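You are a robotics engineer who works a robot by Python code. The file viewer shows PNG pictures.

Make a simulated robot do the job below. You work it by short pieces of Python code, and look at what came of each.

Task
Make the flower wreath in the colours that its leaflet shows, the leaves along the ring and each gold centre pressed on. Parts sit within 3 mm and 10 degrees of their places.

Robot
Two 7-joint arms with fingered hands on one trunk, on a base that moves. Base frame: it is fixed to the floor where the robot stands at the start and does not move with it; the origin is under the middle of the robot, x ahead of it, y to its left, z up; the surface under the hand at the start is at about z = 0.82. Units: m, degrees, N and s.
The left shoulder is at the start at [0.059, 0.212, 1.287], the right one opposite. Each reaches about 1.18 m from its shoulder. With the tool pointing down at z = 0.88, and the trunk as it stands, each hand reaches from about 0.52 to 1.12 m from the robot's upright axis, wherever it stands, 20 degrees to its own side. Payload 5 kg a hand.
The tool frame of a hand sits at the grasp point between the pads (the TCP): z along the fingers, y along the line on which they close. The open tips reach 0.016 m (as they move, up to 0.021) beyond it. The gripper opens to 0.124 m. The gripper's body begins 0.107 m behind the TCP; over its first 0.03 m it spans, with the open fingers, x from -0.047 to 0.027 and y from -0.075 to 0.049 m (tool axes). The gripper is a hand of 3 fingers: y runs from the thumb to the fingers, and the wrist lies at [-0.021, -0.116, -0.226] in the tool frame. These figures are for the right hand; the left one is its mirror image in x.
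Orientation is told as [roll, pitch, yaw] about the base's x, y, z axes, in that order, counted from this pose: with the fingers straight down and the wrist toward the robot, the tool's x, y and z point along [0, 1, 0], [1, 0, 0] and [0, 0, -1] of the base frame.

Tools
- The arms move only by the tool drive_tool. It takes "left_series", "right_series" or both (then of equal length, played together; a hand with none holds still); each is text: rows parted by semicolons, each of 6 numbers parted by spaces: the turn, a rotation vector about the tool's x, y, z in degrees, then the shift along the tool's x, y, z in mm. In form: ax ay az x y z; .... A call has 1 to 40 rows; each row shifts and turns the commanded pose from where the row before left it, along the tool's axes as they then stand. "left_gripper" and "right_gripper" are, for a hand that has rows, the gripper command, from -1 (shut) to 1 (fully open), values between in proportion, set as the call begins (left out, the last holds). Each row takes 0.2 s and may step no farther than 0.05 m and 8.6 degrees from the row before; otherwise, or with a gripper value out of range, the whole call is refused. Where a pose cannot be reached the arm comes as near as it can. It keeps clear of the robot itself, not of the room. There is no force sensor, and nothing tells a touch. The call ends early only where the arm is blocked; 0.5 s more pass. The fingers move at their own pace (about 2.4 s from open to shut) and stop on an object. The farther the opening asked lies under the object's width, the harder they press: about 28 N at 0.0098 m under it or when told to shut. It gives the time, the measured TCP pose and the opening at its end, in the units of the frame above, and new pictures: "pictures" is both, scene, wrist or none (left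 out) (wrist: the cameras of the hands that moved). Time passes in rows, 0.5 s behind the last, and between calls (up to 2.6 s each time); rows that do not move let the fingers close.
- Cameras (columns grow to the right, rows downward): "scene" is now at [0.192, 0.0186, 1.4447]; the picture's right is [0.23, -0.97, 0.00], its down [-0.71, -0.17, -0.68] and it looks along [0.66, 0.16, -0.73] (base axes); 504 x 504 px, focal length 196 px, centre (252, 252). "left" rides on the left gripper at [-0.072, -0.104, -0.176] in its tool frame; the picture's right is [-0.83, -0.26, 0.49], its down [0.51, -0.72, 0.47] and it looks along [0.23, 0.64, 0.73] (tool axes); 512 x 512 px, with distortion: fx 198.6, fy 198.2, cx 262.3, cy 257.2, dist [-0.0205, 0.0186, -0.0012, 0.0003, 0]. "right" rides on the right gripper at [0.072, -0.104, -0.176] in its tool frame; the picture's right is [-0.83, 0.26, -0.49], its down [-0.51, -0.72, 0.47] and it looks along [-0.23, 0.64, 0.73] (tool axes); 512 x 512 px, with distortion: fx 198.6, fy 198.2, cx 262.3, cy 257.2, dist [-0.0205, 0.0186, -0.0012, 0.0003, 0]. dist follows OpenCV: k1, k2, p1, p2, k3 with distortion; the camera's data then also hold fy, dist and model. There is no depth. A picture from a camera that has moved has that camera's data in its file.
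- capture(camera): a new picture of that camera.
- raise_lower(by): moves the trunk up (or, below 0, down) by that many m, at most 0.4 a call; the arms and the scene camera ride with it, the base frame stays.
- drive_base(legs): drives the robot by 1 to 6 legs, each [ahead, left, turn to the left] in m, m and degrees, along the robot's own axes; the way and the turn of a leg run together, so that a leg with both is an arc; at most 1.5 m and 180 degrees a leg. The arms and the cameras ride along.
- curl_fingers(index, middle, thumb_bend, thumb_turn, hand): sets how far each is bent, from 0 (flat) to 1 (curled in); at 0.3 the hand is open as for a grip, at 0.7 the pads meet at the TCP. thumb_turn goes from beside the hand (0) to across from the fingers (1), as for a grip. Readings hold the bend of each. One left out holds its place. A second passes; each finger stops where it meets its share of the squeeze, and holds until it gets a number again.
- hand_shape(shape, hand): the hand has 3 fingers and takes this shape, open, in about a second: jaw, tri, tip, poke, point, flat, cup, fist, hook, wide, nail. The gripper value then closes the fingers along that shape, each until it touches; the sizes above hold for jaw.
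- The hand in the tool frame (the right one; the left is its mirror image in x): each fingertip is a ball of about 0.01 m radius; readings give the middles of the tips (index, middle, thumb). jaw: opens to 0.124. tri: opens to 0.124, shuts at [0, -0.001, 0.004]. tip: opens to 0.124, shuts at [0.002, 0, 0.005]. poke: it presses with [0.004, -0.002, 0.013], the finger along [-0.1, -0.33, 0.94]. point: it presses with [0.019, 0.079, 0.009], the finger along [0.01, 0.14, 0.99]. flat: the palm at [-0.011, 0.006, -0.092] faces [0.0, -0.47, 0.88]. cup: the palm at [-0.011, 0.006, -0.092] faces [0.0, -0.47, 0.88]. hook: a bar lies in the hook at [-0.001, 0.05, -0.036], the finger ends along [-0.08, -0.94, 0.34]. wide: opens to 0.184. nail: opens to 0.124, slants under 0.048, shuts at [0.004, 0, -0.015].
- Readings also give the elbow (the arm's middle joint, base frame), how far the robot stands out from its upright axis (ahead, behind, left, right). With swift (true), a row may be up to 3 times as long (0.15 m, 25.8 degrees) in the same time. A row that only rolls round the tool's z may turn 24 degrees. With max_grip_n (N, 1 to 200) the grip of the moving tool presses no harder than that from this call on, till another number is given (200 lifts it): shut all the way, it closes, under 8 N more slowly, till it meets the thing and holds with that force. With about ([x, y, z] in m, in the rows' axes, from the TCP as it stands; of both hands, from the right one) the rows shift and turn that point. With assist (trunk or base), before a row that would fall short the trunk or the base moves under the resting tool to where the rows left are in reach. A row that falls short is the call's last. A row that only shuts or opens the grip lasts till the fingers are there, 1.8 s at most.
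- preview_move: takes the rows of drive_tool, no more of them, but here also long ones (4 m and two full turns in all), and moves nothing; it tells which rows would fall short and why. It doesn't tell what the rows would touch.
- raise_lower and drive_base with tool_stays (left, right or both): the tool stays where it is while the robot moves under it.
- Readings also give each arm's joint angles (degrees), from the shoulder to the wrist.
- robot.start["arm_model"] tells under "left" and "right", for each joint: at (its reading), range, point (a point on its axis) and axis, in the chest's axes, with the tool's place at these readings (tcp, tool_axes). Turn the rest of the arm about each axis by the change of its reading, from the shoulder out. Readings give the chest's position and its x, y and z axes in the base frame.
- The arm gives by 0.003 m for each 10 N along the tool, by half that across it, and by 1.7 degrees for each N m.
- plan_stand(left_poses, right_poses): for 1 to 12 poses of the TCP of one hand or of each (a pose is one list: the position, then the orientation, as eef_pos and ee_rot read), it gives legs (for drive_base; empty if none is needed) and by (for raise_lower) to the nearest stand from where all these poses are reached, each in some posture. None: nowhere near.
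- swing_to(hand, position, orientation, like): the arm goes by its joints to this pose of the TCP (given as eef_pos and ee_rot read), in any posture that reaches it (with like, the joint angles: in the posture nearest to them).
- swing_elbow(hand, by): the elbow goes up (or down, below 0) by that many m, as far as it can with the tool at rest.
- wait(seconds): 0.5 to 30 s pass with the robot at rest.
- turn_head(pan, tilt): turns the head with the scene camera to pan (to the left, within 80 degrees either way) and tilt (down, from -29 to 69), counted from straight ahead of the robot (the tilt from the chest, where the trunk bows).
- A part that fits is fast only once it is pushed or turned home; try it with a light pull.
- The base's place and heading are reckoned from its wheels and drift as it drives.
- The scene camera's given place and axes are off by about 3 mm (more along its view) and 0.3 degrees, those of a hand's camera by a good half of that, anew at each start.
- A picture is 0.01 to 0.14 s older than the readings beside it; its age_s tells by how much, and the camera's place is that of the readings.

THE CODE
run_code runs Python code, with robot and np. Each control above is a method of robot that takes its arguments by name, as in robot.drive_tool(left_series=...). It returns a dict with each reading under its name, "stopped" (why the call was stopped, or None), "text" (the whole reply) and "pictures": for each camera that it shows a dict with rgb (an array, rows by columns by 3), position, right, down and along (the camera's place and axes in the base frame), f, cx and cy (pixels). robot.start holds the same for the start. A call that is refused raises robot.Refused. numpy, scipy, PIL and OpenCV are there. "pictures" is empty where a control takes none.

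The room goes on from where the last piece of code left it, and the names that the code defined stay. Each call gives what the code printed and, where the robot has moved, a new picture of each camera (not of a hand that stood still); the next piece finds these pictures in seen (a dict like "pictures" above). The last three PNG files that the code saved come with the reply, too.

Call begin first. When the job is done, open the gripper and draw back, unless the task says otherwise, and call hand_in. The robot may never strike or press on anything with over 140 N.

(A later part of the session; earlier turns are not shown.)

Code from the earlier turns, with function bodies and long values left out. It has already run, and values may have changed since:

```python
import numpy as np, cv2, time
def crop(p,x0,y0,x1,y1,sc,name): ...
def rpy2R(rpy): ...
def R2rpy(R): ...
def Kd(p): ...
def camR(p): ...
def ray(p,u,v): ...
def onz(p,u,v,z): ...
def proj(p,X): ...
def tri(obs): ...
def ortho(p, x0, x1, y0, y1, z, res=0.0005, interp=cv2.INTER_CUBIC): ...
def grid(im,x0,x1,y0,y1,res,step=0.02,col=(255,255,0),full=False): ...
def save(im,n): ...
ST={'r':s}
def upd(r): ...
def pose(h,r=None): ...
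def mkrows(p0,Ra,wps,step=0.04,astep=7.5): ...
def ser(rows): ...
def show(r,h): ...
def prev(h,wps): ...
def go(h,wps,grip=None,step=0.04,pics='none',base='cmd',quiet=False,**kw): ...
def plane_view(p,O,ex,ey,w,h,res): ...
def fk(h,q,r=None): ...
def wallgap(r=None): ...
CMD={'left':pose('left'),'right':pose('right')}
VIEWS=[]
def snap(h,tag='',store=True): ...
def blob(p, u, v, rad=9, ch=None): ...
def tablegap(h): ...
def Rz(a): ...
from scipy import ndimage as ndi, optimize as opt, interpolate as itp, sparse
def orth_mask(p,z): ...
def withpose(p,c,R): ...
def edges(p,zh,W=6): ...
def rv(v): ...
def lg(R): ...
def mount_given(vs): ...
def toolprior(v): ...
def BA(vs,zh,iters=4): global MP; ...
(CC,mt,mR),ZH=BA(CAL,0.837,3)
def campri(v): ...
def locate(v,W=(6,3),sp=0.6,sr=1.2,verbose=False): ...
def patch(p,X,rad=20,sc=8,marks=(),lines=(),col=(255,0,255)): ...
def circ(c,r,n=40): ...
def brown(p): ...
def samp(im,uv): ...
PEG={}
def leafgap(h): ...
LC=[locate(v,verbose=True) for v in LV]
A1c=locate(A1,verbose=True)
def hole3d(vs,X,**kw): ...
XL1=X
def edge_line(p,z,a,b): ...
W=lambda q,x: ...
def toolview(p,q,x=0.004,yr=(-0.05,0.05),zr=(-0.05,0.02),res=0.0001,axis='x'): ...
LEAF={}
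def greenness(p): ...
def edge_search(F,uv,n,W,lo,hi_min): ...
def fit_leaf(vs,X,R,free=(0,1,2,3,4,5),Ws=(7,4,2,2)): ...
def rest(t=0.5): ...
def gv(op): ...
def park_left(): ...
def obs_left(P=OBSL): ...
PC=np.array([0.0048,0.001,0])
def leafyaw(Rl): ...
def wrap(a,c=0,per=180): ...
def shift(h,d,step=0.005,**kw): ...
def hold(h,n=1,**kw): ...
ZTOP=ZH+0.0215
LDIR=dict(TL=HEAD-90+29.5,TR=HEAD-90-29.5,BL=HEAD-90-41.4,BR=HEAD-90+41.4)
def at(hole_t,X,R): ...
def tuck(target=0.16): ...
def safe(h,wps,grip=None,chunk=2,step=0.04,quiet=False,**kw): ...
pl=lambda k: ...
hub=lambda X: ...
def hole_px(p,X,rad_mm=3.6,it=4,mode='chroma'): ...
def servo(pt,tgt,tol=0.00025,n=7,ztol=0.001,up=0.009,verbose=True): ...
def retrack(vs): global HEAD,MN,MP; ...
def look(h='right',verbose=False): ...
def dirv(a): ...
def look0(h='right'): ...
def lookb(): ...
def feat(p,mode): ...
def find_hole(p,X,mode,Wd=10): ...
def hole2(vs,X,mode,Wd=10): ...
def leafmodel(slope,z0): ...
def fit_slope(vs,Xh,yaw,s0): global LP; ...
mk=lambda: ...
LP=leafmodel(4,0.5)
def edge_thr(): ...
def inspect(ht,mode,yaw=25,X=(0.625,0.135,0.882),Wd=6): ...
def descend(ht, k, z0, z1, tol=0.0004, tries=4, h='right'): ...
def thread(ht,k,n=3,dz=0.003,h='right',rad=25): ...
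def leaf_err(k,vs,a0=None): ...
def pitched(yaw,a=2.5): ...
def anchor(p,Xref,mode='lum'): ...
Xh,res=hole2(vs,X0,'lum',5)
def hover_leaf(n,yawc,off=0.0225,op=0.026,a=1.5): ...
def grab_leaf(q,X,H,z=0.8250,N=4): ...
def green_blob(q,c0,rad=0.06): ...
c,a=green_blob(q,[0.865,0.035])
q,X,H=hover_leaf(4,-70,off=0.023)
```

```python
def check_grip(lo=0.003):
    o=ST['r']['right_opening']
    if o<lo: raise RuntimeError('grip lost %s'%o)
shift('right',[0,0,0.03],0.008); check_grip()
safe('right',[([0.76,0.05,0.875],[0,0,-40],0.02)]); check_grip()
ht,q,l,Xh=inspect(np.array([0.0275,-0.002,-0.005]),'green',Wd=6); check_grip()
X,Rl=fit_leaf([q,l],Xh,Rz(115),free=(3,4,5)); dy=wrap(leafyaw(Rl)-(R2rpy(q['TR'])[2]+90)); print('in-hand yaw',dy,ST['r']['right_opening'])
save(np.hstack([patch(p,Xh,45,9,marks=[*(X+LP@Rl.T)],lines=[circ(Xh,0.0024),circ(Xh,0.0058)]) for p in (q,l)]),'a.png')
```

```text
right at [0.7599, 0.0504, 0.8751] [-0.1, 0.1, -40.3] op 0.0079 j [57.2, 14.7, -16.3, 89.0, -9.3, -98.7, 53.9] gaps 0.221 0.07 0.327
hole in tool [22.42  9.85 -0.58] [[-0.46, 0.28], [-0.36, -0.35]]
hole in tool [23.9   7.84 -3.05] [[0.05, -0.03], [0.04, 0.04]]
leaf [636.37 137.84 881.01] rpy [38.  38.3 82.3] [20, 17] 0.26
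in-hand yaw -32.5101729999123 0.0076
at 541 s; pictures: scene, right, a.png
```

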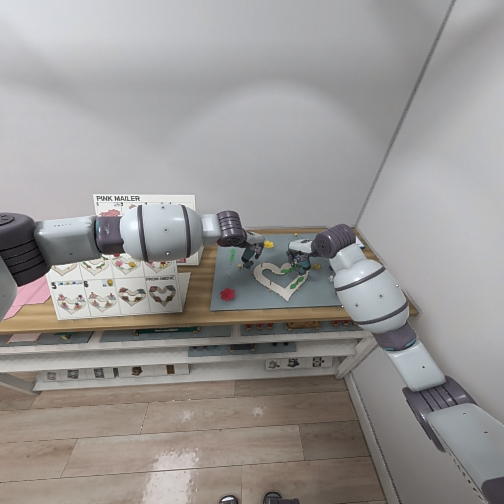

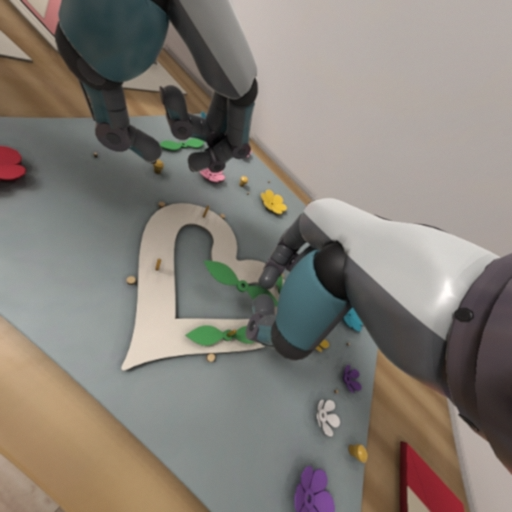

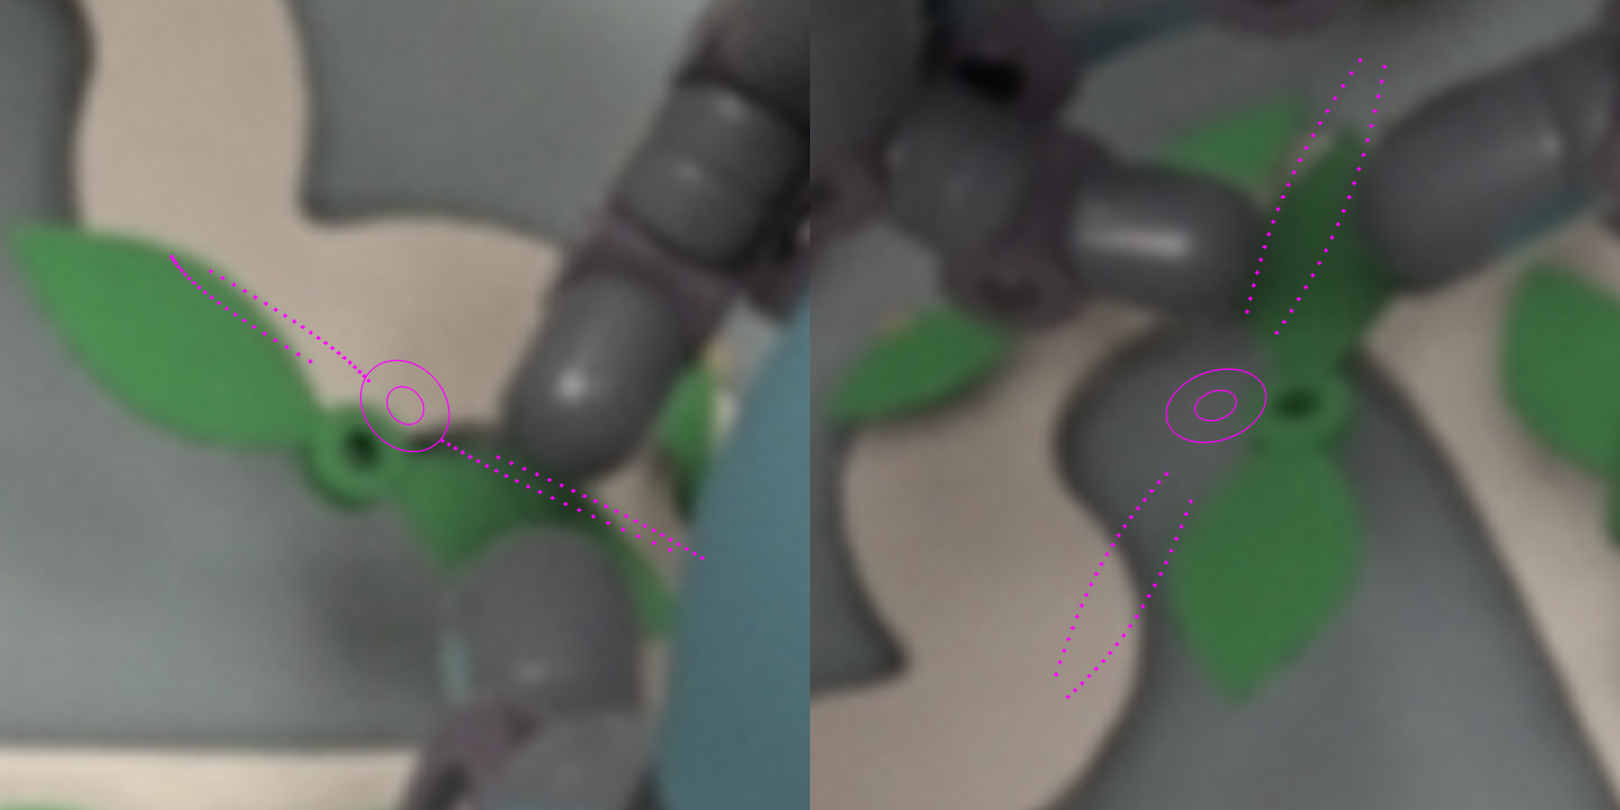

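```python
HP=dict(rh=0.0022,th=0.0027,sg=0.9)
def hub_prep(p,X,ro=0.0042,S=4):
    uv=proj(p,X)[0]; u0,v0=int(round(uv[0])),int(round(uv[1])); J=np.array([proj(p,np.array(X)+[0.001,0,0])[0]-uv,proj(p,np.array(X)+[0,0.001,0])[0]-uv]).T
    n=int(np.abs(J).sum(1).max()*ro*1000)+4
    g=(np.arange((2*n+1)*S)+0.5)/S-0.5-n; U,V=np.meshgrid(u0+g,v0+g); K,d=Kd(p)
    nn=cv2.undistortPoints(np.c_[U.ravel(),V.ravel()][:,None],K,d)[:,0]; D=(np.c_[nn,np.ones(len(nn))]@camR(p).T).reshape(U.shape+(3,))
    uu,vv=np.meshgrid(np.arange(-n,n+1)+u0-uv[0],np.arange(-n,n+1)+v0-uv[1]); Ji=np.linalg.inv(J)
    rr=np.hypot(Ji[0,0]*uu+Ji[0,1]*vv,Ji[1,0]*uu+Ji[1,1]*vv); w=np.clip((ro*1000-rr)/0.8+0.5,0,1); m=w>0
    im=cv2.copyMakeBorder(p['rgb'],30,30,30,30,cv2.BORDER_REPLICATE)[v0-n+30:v0+n+31,u0-n+30:u0+n+31].astype(float)
    return dict(D=D,o=np.array(p['position']),m=m,w=w[m],I=im[m],uu=uu[m],vv=vv[m],S=S,n=n,soft=0.0005/S/np.abs(J).max()*2)
def hub_res(h,X,nrm,rh,th,sg):
    def disc(C):
        t=((C-h['o'])@nrm)/(h['D']@nrm); r=np.linalg.norm(h['o']+h['D']*t[...,None]-C,axis=2); return np.clip((rh-r)/(2*h['soft'])+0.5,0,1)
    A=disc(X); B=A*disc(X-th*nrm); S=h['S']; N=2*h['n']+1
    dn=lambda Z:ndi.gaussian_filter(Z,sg*S).reshape(N,S,N,S).mean((1,3))[h['m']]
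    a,b=dn(A-B),dn(B); M=np.c_[a,b,np.ones(len(a)),h['uu']*0.2,h['vv']*0.2]*h['w'][:,None]; I=h['I']*h['w'][:,None]
    c=np.linalg.solve(M.T@M+np.diag([1e-4,0.01,0,0.3,0.3]),M.T@I); r=M@c-I
    return np.c_[r.mean(1)*1.5,(r-r.mean(1,keepdims=True))*0.5].ravel(),c
def hub_fit(vs,X,nrm=np.array([0,0,1.]),fitp=False,fixz=False,verbose=False):
    X=np.array(X,float)
    for it in range(2):
        hs=[hub_prep(p,X) for p in vs]
        def un(x): return X+np.r_[x[:2],0 if fixz else x[2]]*1e-3,((HP['rh']+x[3]*1e-3,HP['th']+x[4]*1e-3,HP['sg']+x[5]) if fitp else (HP['rh'],HP['th'],HP['sg']))
        f=lambda x:np.concatenate([hub_res(h,un(x)[0],nrm,*un(x)[1])[0] for h in hs]+[x*0.3])
        o=opt.least_squares(lambda y:f(y-1),np.ones(6 if fitp else 3),diff_step=0.03); X,pr=un(o.x-1)
    if verbose or fitp: print('hub',(X*1000).round(2),'rms %.1f'%np.sqrt(np.mean(o.fun**2)),np.round(pr,4) if fitp else '',[hub_res(h,X,nrm,*pr)[1][:3].mean(1).round(0).tolist() for h in hs])
    return X
def find_dark(p,X,Wd=6): return find_hole(p,X,'lum',Wd)
def hub2(vs,X,Wd=6,**kw):
    X1,res=tri([(p,*find_dark(p,X,Wd)) for p in vs]); 
    if np.abs(res).max()>1: print('  seed residual',res)
    return hub_fit(vs,X1,**kw)
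ht=np.array([0.0275,-0.002,-0.005])
hub_fit([LC[4],LC[3],A1c,CC[6]],XL1,fitp=True)
hub_fit([LC[4],LC[0],LC[1]],[0.5245,0.3705,0.833],fitp=True)
Xh=hub2([q,l],W(q,ht),fitp=True)
for a,b in ((-4,-3),(-2,-1)):
    qq,ll=locate(VIEWS[a]),locate(VIEWS[b]); Xh=hub2([qq,ll],W(qq,ht),verbose=True); print((qq['TR'].T@(Xh-qq['TP'])*1000).round(2))
save(np.hstack([patch(p,Xh,15,20,lines=[circ(Xh,0.0022),circ(Xh,0.0058)]) for p in (q,l)]),'a.png')
```

```text
hub [615.05 348.17 833.06] rms 1.5 [0.0022 0.0049 0.7567] [[-68.0, -24.0, 79.0], [-67.0, -44.0, 74.0], [-97.0, -66.0, 113.0], [-82.0, 0.0, 110.0]]
hub [524.82 370.21 834.05] rms 3.4 [0.0024 0.0015 0.7104] [[-18.0, -38.0, 49.0], [-11.0, -51.0, 62.0], [-1.0, -62.0, 76.0]]
hub [625.04 137.22 884.95] rms 1.0 [0.0022 0.0029 0.8468] [[-79.0, -39.0, 91.0], [-47.0, -19.0, 71.0]]
hub [625.11 137.19 884.73] rms 1.0  [[-84.0, -35.0, 87.0], [-49.0, -15.0, 65.0]]
[28.04 -2.64 -6.78]
hub [625.05 137.23 884.86] rms 1.0  [[-88.0, -38.0, 92.0], [-53.0, -17.0, 72.0]]
[28.1  -2.68 -6.92]
at 541 s; pictures: a.png
```

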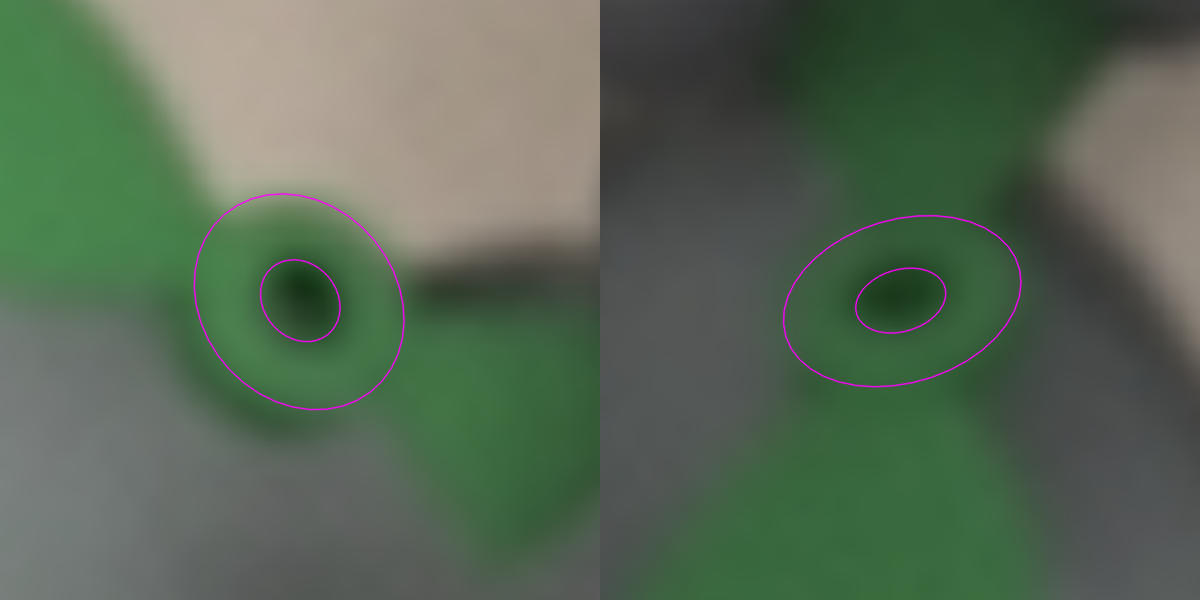

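```python
HP.update(th=0.003,sg=0.8)
def inspect(ht,yaw=25,X=(0.625,0.135,0.882),Wd=6):
    R=rpy2R([0,0,yaw]); safe('right',[(at(ht,X,R),R,0.025)],quiet=True); rest(0.7); hs=[]
    for i in range(2):
        q=look(); l=look('left'); Xh=hub2([q,l],W(q,ht),Wd,verbose=True); hs.append(q['TR'].T@(Xh-q['TP'])); print('hole in tool',(hs[-1]*1000).round(2))
    return np.mean(hs,0),q,l,Xh
ht=q['TR'].T@(Xh-q['TP'])
X,Rl=fit_leaf([q,l],Xh,Rz(115),free=(3,4,5)); dy=wrap(leafyaw(Rl)-(R2rpy(q['TR'])[2]+90)); print('in-hand yaw',dy)
def own_check(q,ht):
    X=W(q,ht); X2=hub_fit([q],X,fixz=True); d=(X2-X)*1000; print('  hole seen vs. model, mm',d.round(2)); return d
own_check(q,ht)
park_left()
k='BL'; R=rpy2R([0,0,wrap(LDIR[k]+90-dy)])
safe('right',[(at(ht,PEG[k]+[0,0,0.047],R),R,0.025)]); rest(); check_grip()
own_check(look(),ht)
q,ok=descend(ht,k,ZTOP+0.013,ZTOP+0.005); print(ok); own_check(q,ht)
save(patch(q,W(q,ht),25,14,lines=pl(k)+[circ(W(q,ht),0.0022)]),'a.png')
```

```text
leaf [625.05 137.23 884.86] rpy [  0.9  -4.7 116.2] [67, 62] 0.29
in-hand yaw 1.386325145684836
  hole seen vs. model, mm [ 0.04 -0.    0.  ]
left at [0.4567, 0.4997, 1.1697] [0.0, -0.3, 0.0] op 0.0233 j [124.8, 65.0, -87.0, 133.3, 70.2, -79.0, 63.6] gaps 0.105 0.466 0.13
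right at [0.5724, 0.1887, 0.8755] [0.0, -0.2, -34.3] op 0.0075 j [44.1, 9.4, -26.8, 114.6, -17.8, -113.1, 57.1] gaps 0.27 0.106 0.214
  hole seen vs. model, mm [-0.11  0.04  0.  ]
[[0.6, 0.6, 34.9], [0.7, -0.4, 33.5], [0.4, 0.6, 30.8], [-0.6, 0.5, 28.5], [0.5, 0.6, 26.5]]
[[-0.7, -0.5, 32.8], [0.2, -0.5, 30.3], [0.0, 0.5, 28.8], [1.0, -0.4, 26.5]]
[[-1.0, 0.4, 32.4], [-0.9, 0.3, 30.4], [-0.4, 0.4, 29.0], [0.7, -0.6, 27.0]]
[[0.4, 0.2, 31.7], [0.3, 0.2, 30.0], [0.3, 0.1, 27.8], [0.4, -0.9, 27.0]]
False
  hole seen vs. model, mm [-0.13 -0.02  0.  ]
at 575 s; pictures: scene, right, left, a.png
```

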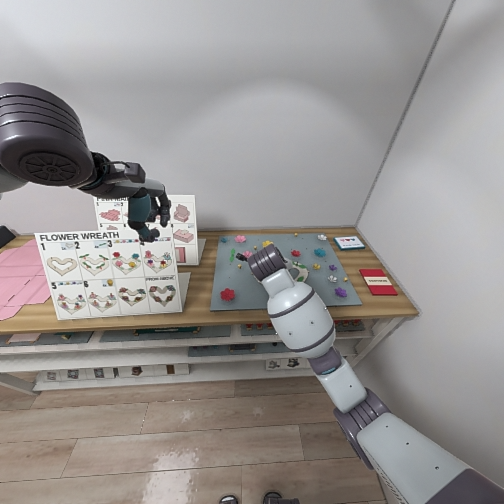

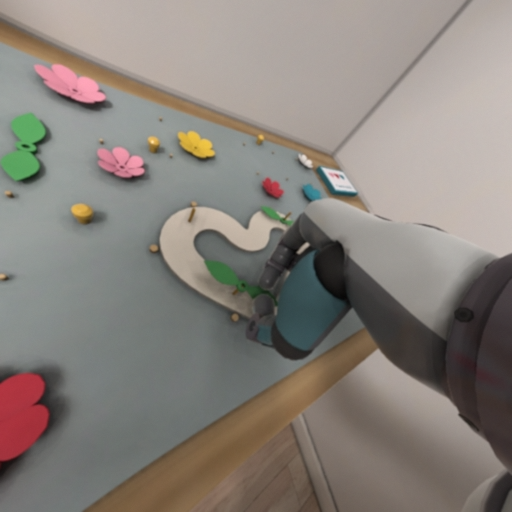

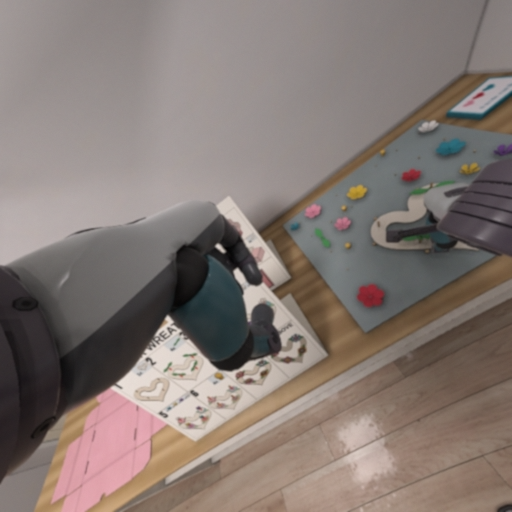

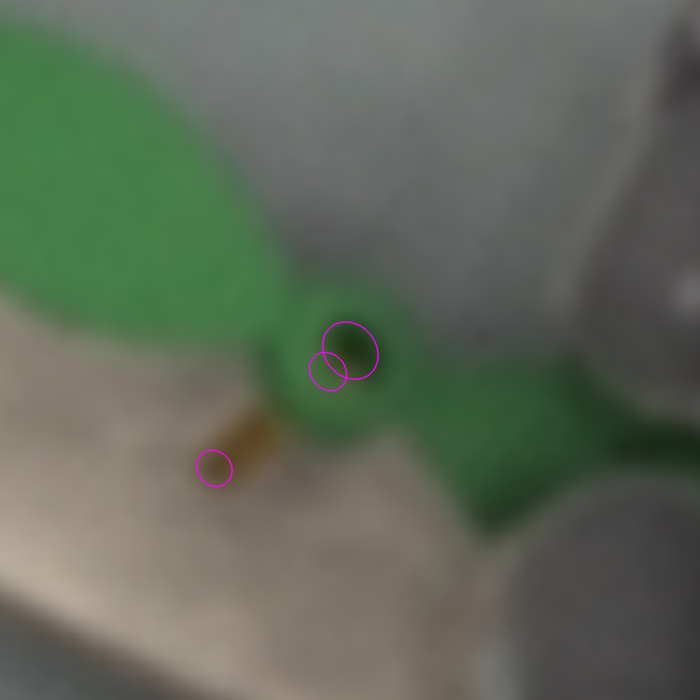

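```python
WR={'right':np.array([-0.021,-0.116,-0.226]),'left':np.array([0.021,-0.116,-0.226])}
def wrist_nudge(e,ht,h='right'):
    p,R=CMD[h]; w=p+R@WR[h]; r=p+R@ht-w
    om=np.array([-e[1]/r[2],e[0]/r[2],0.])  # om x r has xy part e
    dR=rv(om); go(h,[(w+dR@(p-w),dR@R)],quiet=True); rest()
def fine(ht,k,tol=0.00035,n=5):
    log=[]
    for i in range(n+1):
        q=look(); X=W(q,ht); e=PEG[k][:2]-X[:2]; log.append(np.r_[e*1000,(X[2]-ZH)*1000].round(2).tolist())
        if np.linalg.norm(e)<tol or i==n: break
        wrist_nudge(e*0.9,ht)
    print('fine',log); return q,np.linalg.norm(e)
q,e=fine(ht,k)
shift('right',[0,0,-0.0015]); rest(); q,e=fine(ht,k)
```

```text
fine [[0.42, -0.88, 26.98], [-1.33, 0.56, 26.71], [-0.05, -0.34, 25.69]]
fine [[-0.03, -0.27, 24.83]]
at 578 s; pictures: scene
```

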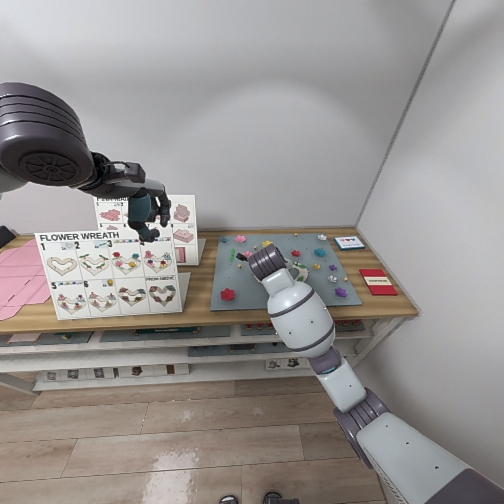

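```python
def thread(ht,k,n=3,dz=0.003,rad=25,left=False):
    ims=[]
    for i in range(n):
        shift('right',[0,0,-dz],0.0015); rest(); q=look(); vs=[q]+([look('left')] if left else [])
        print(((W(q,ht)-PEG[k])*1000).round(2),ST['r']['right_opening'])
        ims.append(np.vstack([cv2.resize(patch(p,W(q,ht),rad,10,marks=[W(q,ht)]),(500,500)) for p in vs]))
    save(np.hstack(ims),'a.png'); return q
q=thread(ht,k)
```

```text
[ 1.200e-01 -1.000e-02  2.233e+01] 0.0075
[ 0.21 -0.8  18.78] 0.0075
[ 0.24 -0.81 16.22] 0.0075
at 582 s; pictures: scene, right, a.png
```

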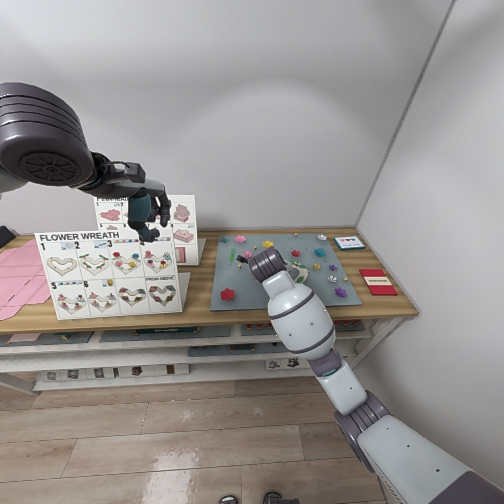

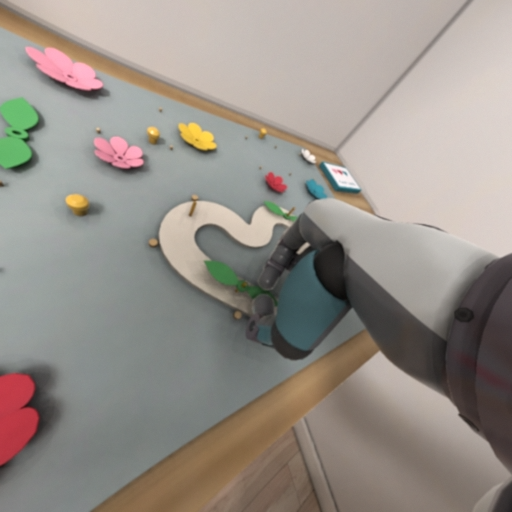

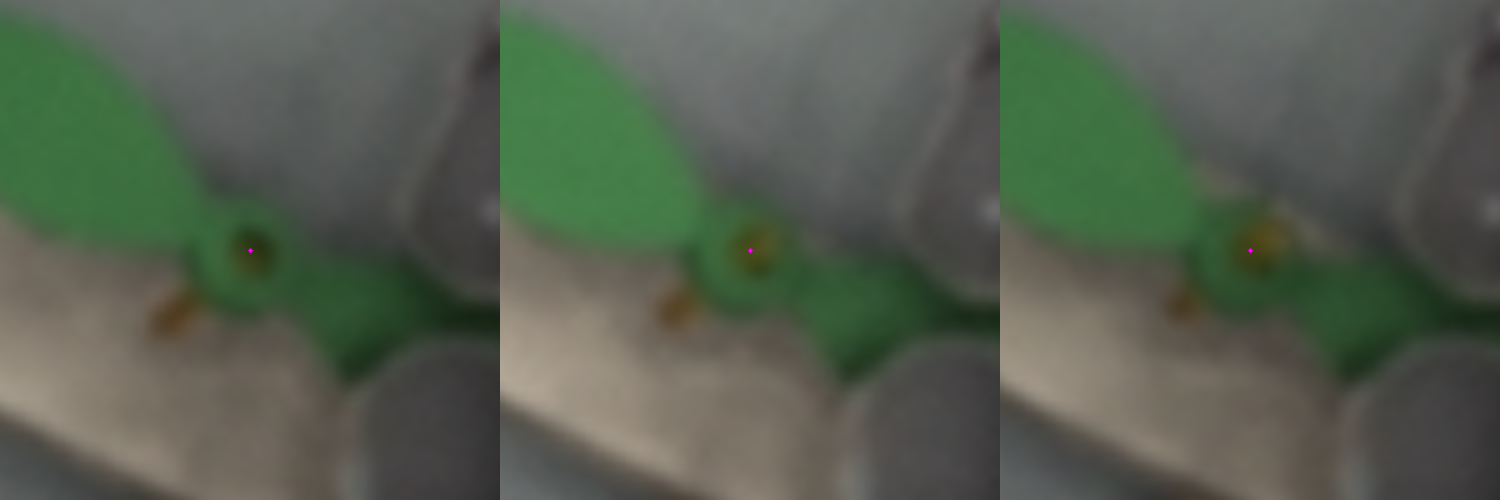

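```python
shift('right',[0,0,0.8330-q['TP'][2]],0.002); rest(); q=look(); print(((W(q,ht)-PEG[k])*1000).round(2),q['TP'])
hold('right',1,right_gripper=gv(0.025)); rest(1.2); q=look(verbose=True)
leaf_err(k,[q])
save(patch(q,PEG[k],50,8),'a.png')
```

```text
[ 0.41 -0.05  5.78] [0.57246107 0.18552488 0.8341828 ]
locate right 176 0.048 [ 0.3 -0.   1.5 -0.1 -1.   0.1] TCP [572.48 185.55 834.18]
leaf [585.51 209.38 838.14] rpy [   0.     0.  -126.8] [69] 0.14
  leaf BL angle error -3.7 offset [-0.2 -0.9  3. ]
at 586 s; pictures: scene, right, a.png
```

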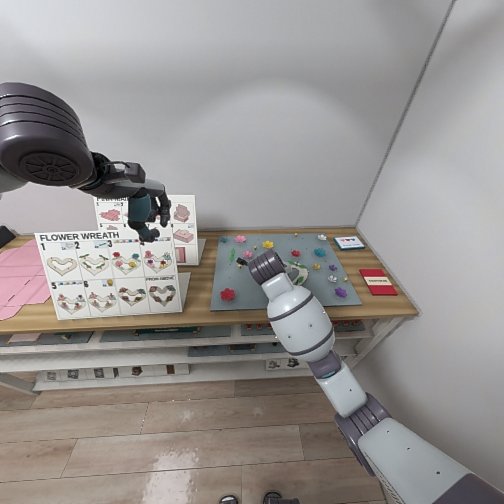

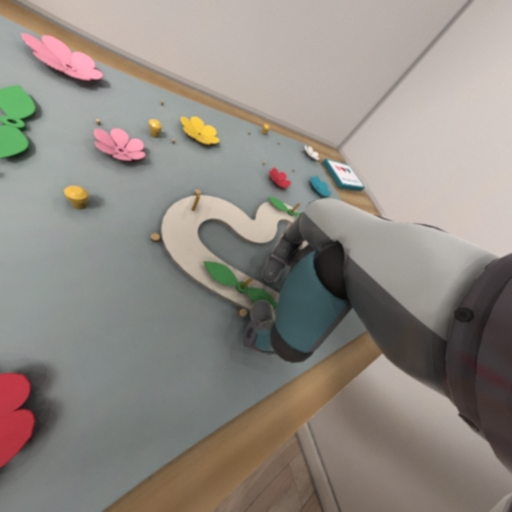

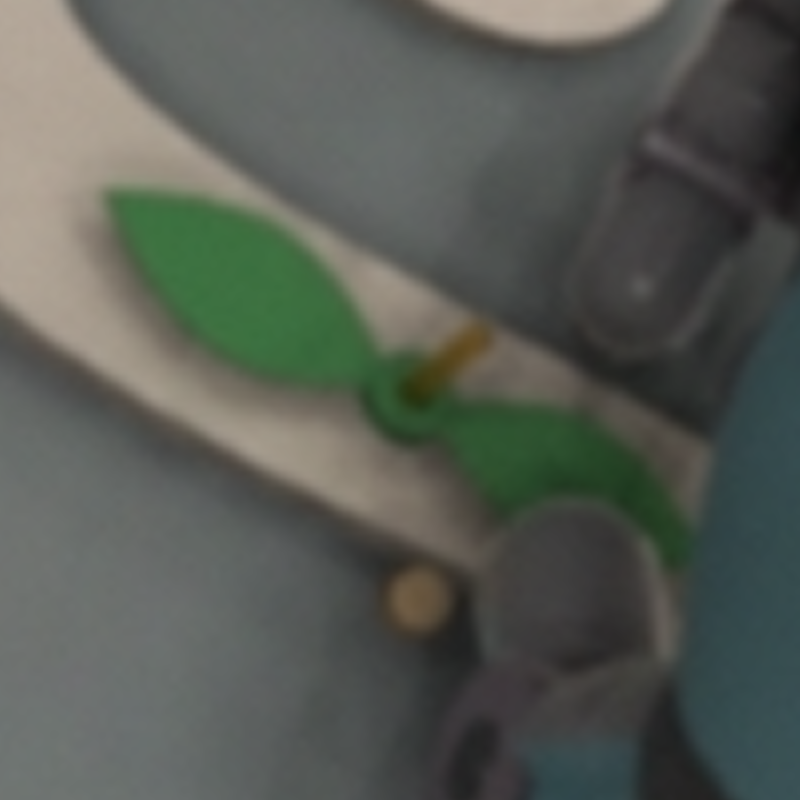

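```python
ny=q['TR'][:,1]; tot=0
for i in range(6):
    shift('right',ny*0.001,0.001); tot+=0.001; rest(); q=look(); e=leaf_err(k,[q])
    if e>-1.2: break
shift('right',-ny*0.005,0.002); shift('right',[0,0,0.012],0.003); rest(); q=look(); leaf_err(k,[q])
shift('right',[0,0,0.05],0.02)
safe('right',[([0.66,0.20,0.92],[0,0,25]),([0.70,0.30,0.92],[0,0,45])]); rest(0.7); q=look(verbose=True)
LEAF[2]=fit_leaf([q],np.array([0.7461,0.3853,0.833]),Rz(2.6),free=(0,1,5))
save(grid(ortho(q,0.62,0.92,0.22,0.48,0.833,0.0003),0.62,0.92,0.22,0.48,0.0003,0.02),'a.png')
```

```text
leaf [585.49 209.38 838.14] rpy [   0.     0.  -126.7] [68] 0.16
  leaf BL angle error -3.6 offset [-0.3 -0.9  3. ]
leaf [585.56 209.37 838.14] rpy [   0.     0.  -126.7] [68] 0.15
  leaf BL angle error -3.6 offset [-0.2 -0.9  3. ]
leaf [585.6  209.49 838.14] rpy [   0.     0.  -124.6] [67] 0.17
  leaf BL angle error -1.5 offset [-0.1 -0.8  3. ]
leaf [585.65 209.68 838.14] rpy [   0.     0.  -122.8] [68] 0.14
  leaf BL angle error 0.3 offset [-0.1 -0.6  3. ]
leaf [585.52 209.48 838.14] rpy [   0.     0.  -122.8] [65] 0.17
  leaf BL angle error 0.3 offset [-0.2 -0.8  3. ]
right at [0.6989, 0.3006, 0.9197] [-0.3, 0.0, 45.0] op 0.0251 j [62.0, 13.5, -26.9, 92.3, 35.1, -84.1, -5.7] gaps 0.236 0.088 0.174
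locate right 194 0.077 [ 0.1 -1.7 -0.8 -0.2 -0.2  1. ] TCP [699.35 299.27 919.19]
leaf [746.64 385.62 833.  ] rpy [0. 0. 2.] [84] 0.13
at 599 s; pictures: scene, right, a.png
```

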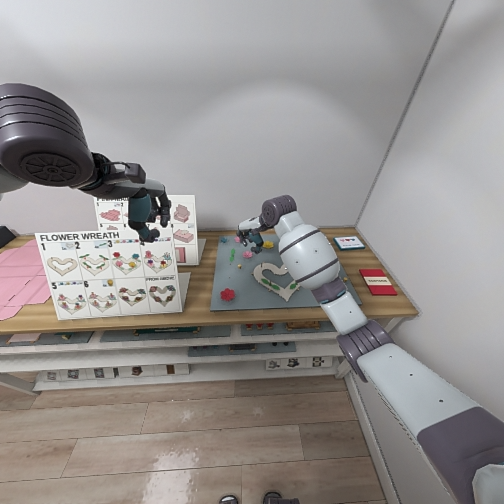

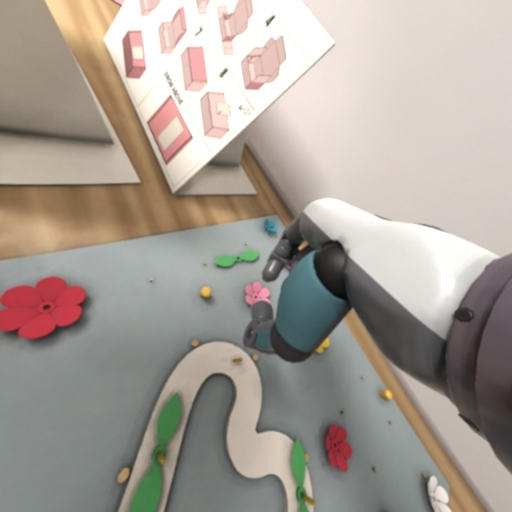

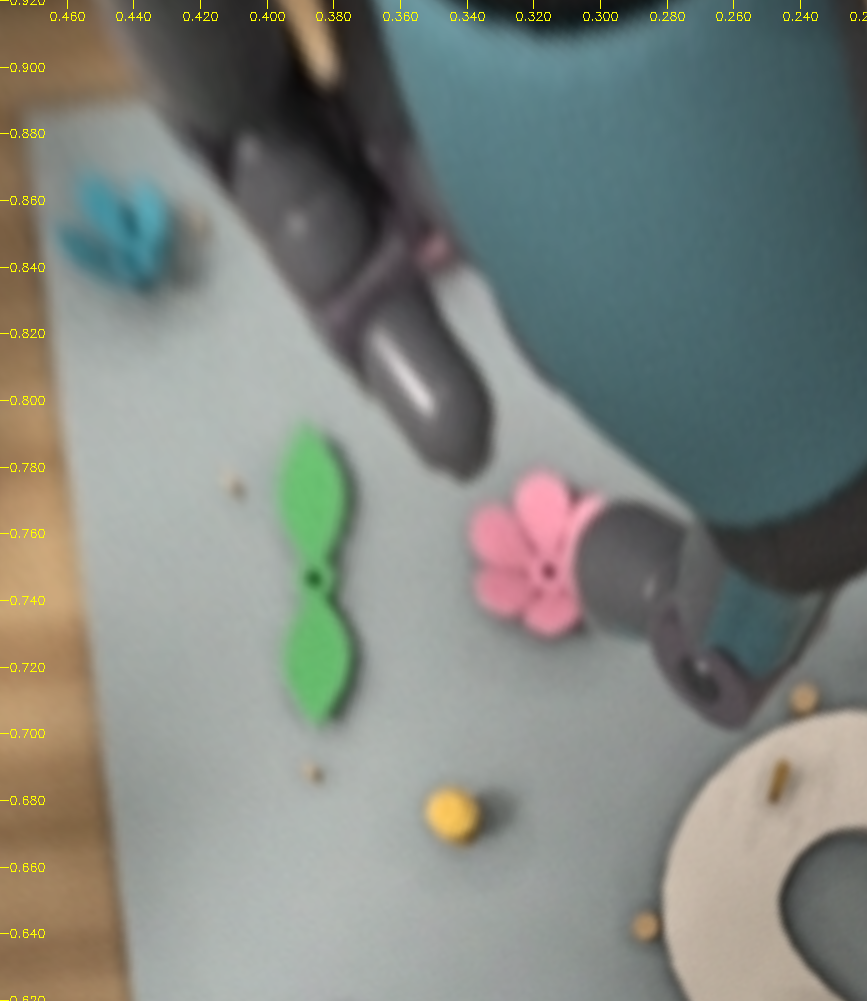

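```python
q,X,H=hover_leaf(2,90,off=0.0225,op=0.019)
c=onz(q,*proj(q,[0.774,0.409,0.832])[0],0.832)
save(patch(q,W(q,PC+[0.01,0,0.01]),55,8,marks=[X,[0.774,0.409,0.832]]),'a.png')
```

```text
right at [0.7716, 0.3854, 0.9003] [-0.1, -1.5, 92.0] op 0.0194 j [82.1, 4.1, -33.9, 49.0, 65.2, -82.3, -61.7] gaps 0.32 0.15 0.106
leaf [745.61 386.78 833.  ] rpy [0.  0.  1.8] [84] 0.08
right at [0.7721, 0.3868, 0.8517] [-0.1, -1.5, 92.0] op 0.0194 j [80.5, 3.1, -33.9, 44.9, 64.6, -79.1, -65.5] gaps 0.327 0.135 0.106
leaf [746.93 386.62 833.  ] rpy [0.  0.  1.8] [64] 0.07
hole-outline [-0.2  0.3 -0.1]
hub in tool [26.6  0.6 18.5] want [27.3  1.   0. ]
at 607 s; pictures: scene, right, a.png
```

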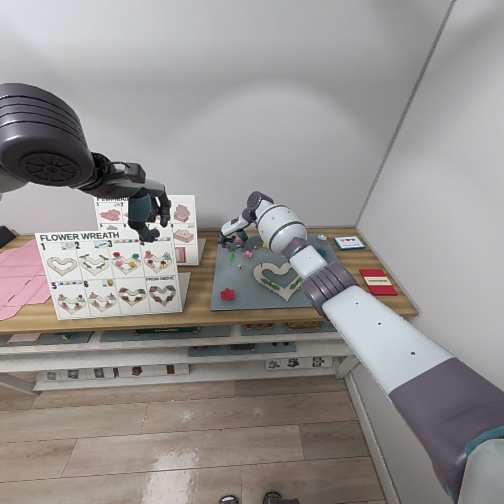

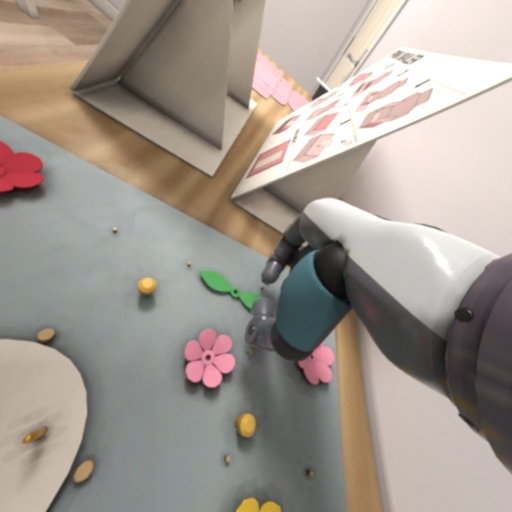

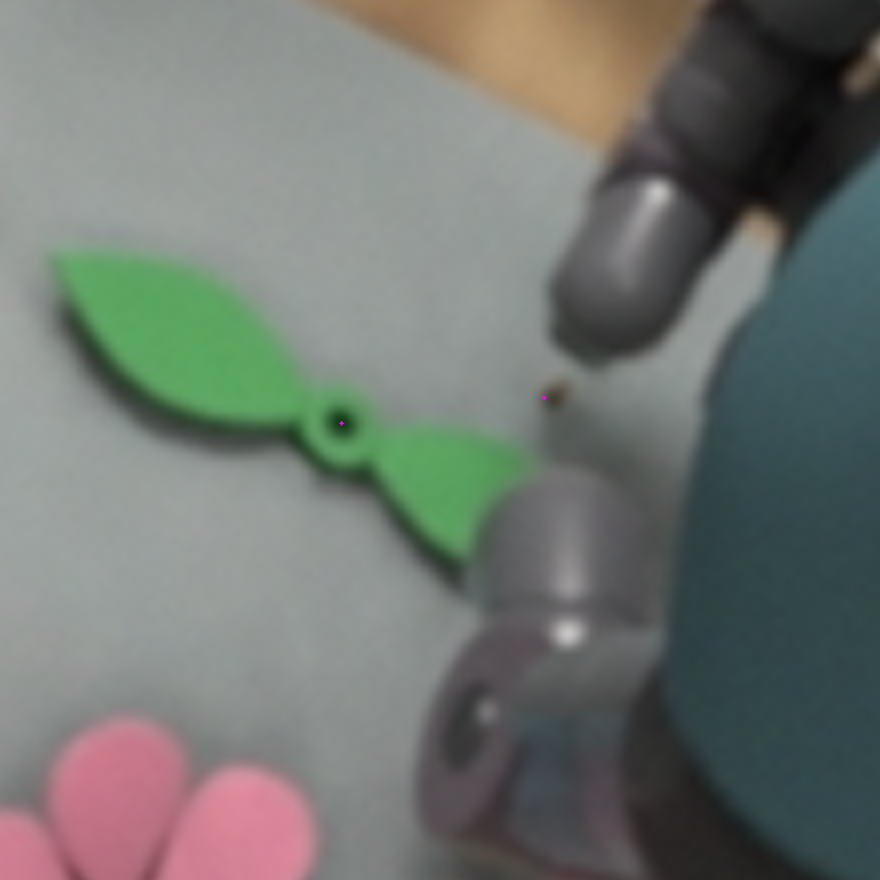

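```python
H=H+[0,0.0033,0]
d=X-W(q,H); shift('right',[d[0],d[1],0.842-q['TP'][2]],0.006); shift('right',[0,0,-0.006],0.003); rest()
q=lookb(); X=hub_fit([q],np.r_[X[:2],0.833],fixz=True); d=X-W(q,H); print('hub off',(q['TR'].T@d*1000).round(1),q['TP'],CMD['right'][0])
shift('right',[d[0],d[1],-0.004],0.002); rest(); q=lookb()
for i in range(4):
    Xs=hub_fit([q],np.r_[X[:2],0.833],fixz=True); print(q['TP'].round(4),CMD['right'][0].round(4),proj(q,Xs).round(2),(q['TR'].T@(Xs-q['TP'])*1000).round(1),ST['r']['right_fingertips'][0])
    shift('right',[0,0,-0.0018]); rest(); q=lookb()
Xs=hub_fit([q],np.r_[X[:2],0.833],fixz=True); print(q['TP'].round(4),CMD['right'][0].round(4),proj(q,Xs).round(2),(q['TR'].T@(Xs-q['TP'])*1000).round(1),ST['r']['right_fingertips'][0])
save(patch(q,W(q,PC+[0.01,0,0.0]),55,8),'a.png')
```

```text
hub off [-0.7 -1.6  3.7] [0.77279938 0.38538633 0.83668154] [0.77380234 0.3835611  0.83663852]
[0.773  0.3842 0.832 ] [0.7746 0.3821 0.8326] [[242.93 282.65]] [27.   3.4 -1. ] [0.0051, 0.0193, -0.0152]
[0.7728 0.3843 0.8309] [0.7746 0.3821 0.8308] [[243.53 282.15]] [26.9  3.7 -2. ] [0.0051, 0.0193, -0.0152]
[0.7736 0.3838 0.8295] [0.7746 0.3821 0.829 ] [[244.28 281.46]] [26.8  4.  -3.5] [0.0051, 0.0193, -0.0152]
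[0.7728 0.3836 0.8272] [0.7746 0.3821 0.8272] [[245.92 280.13]] [26.3  4.9 -5.7] [0.0051, 0.0193, -0.0152]
[0.7734 0.3842 0.8258] [0.7746 0.3821 0.8254] [[246.78 279.49]] [26.1  5.2 -7.2] [0.0051, 0.0193, -0.0152]
at 615 s; pictures: scene, right, a.png
```

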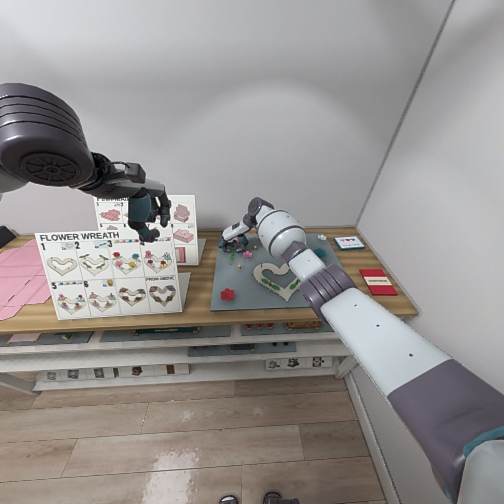

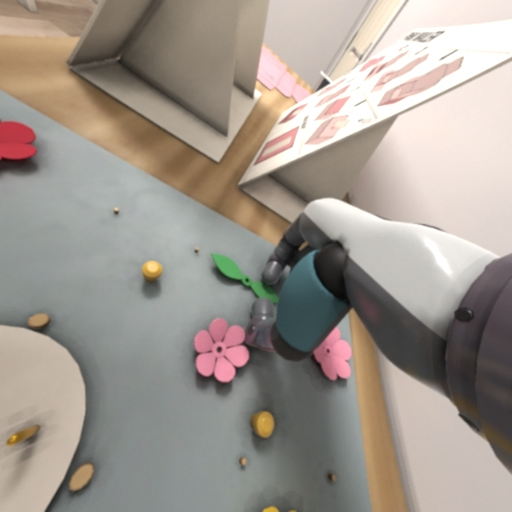

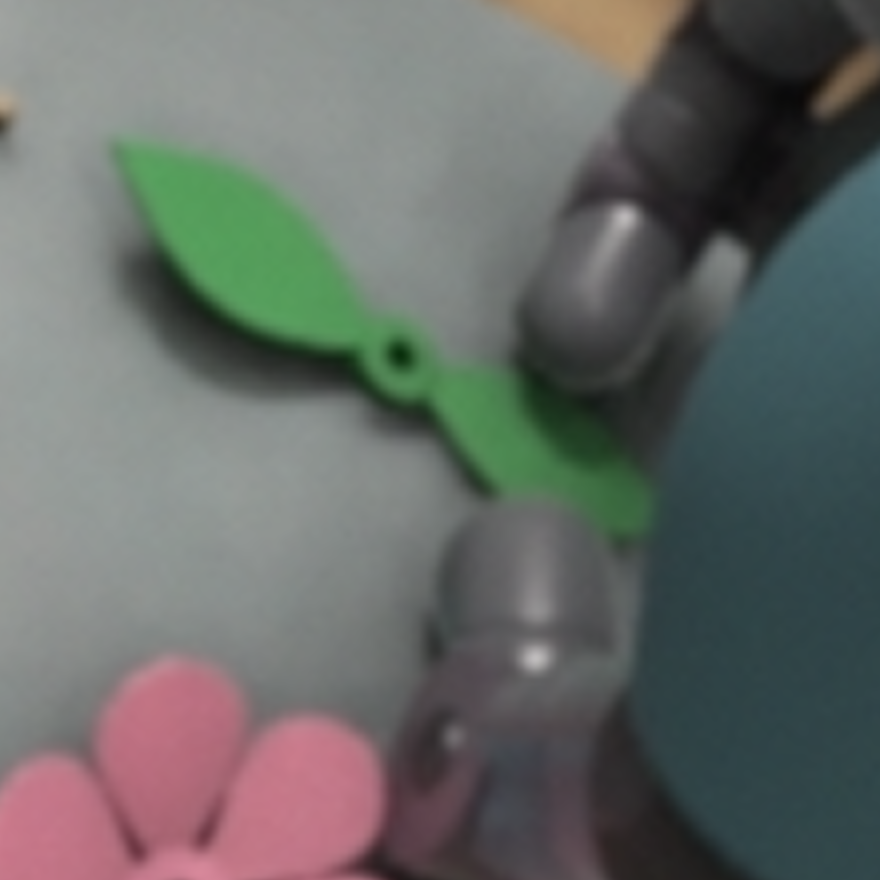

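```python
shift('right',[0,0,0.009],0.003); ny=q['TR'][:,1]; shift('right',ny*0.0025,0.002); rest(); q=lookb()
for i in range(4):
    Xs=hub_fit([q],np.r_[X[:2],0.833],fixz=True); print(q['TP'].round(4),CMD['right'][0].round(4),proj(q,Xs).round(2),(q['TR'].T@(Xs-q['TP'])*1000).round(1),ST['r']['right_fingertips'][0])
    shift('right',[0,0,-0.0024]); rest(); q=lookb()
Xs=hub_fit([q],np.r_[X[:2],0.833],fixz=True); print(q['TP'].round(4),CMD['right'][0].round(4),proj(q,Xs).round(2),(q['TR'].T@(Xs-q['TP'])*1000).round(1),ST['r']['right_fingertips'][0])
fit_leaf([q],Xs,Rz(2),free=(3,4,5))
save(patch(q,W(q,PC+[0.01,0,0.0]),55,8),'a.png')
```

```text
[0.7746 0.3856 0.8338] [0.7745 0.3846 0.8345] [[240.97 283.8 ]] [28.1  2.1  0.8] [0.0051, 0.0193, -0.0152]
[0.774  0.3866 0.8316] [0.7745 0.3846 0.8321] [[241.51 283.34]] [28.3  1.6 -1.4] [0.0051, 0.0193, -0.0152]
[0.7738 0.3859 0.8296] [0.7745 0.3846 0.8297] [[242.65 282.23]] [28.1  2.2 -3.3] [0.0051, 0.0193, -0.0152]
[0.7739 0.386  0.8273] [0.7745 0.3846 0.8273] [[243.4  281.65]] [28.2  1.9 -5.7] [0.0051, 0.0193, -0.0152]
[0.7746 0.3861 0.8245] [0.7745 0.3846 0.8249] [[244.94 280.  ]] [28.1  2.7 -8.4] [0.0051, 0.0193, -0.0152]
leaf [746.48 387.73 833.  ] rpy [-1.   5.7  6.6] [78] 0.16
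at 621 s; pictures: scene, a.png
```

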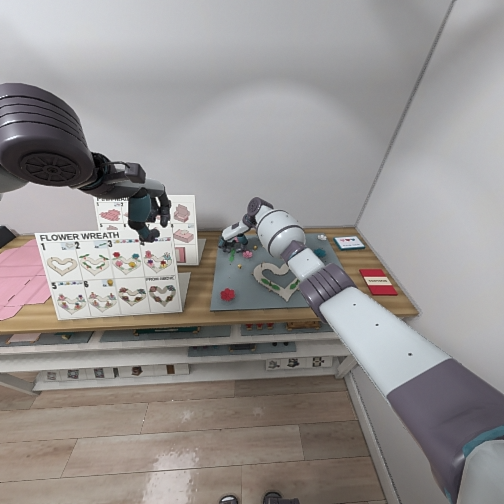

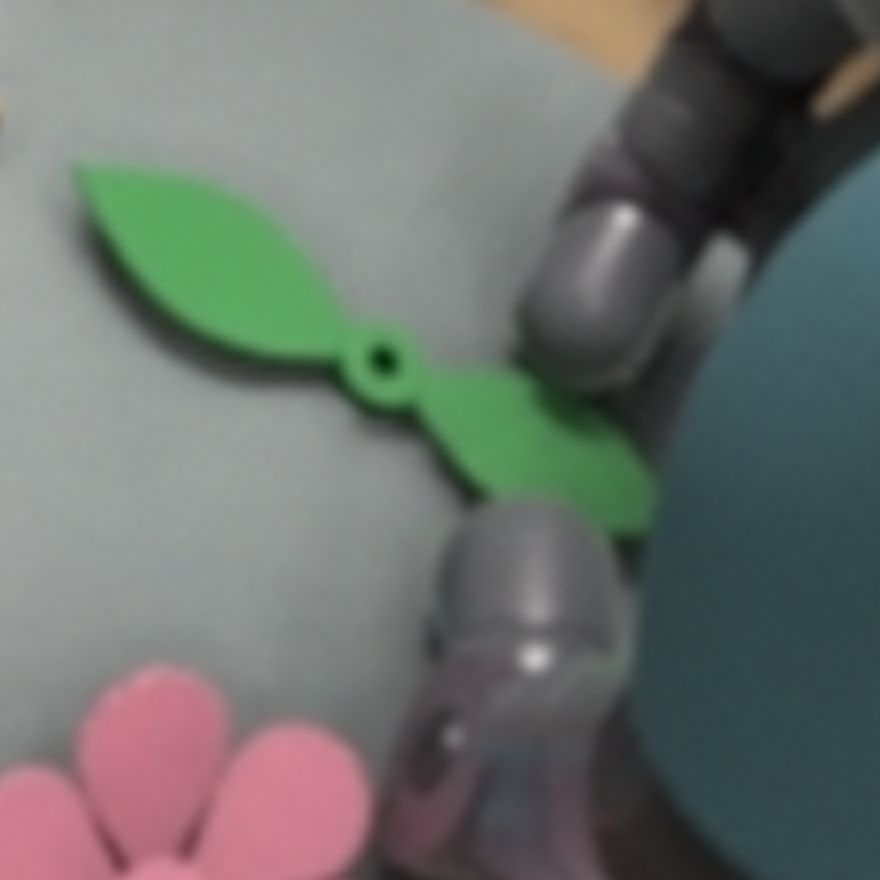

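```python
shift('right',ny*0.0015,0.001); rest(); qa=lookb()
hold('right',1,right_gripper=-1,max_grip_n=4); rest(2.0); print(ST['r']['right_fingertips'],ST['r']['right_opening'])
qb=lookb(); shift('right',[0,0,0.016],0.008); rest(2.0); qc=lookb(); print(ST['r']['right_fingertips'],ST['r']['right_opening'])
save(np.hstack([patch(p,W(p,H),55,6) for p in (qa,qb,qc)]),'a.png')
```

```text
[[0.0054, 0.0135, -0.0155], [-0.0119, -0.0038, -0.0662], [0.003, -0.0156, -0.017]] 0.0083
[[0.0061, 0.007, -0.0139], [-0.0128, -0.0036, -0.0668], [0.0039, -0.0094, -0.0174]] 0.0001
at 628 s; pictures: scene, right, a.png
```

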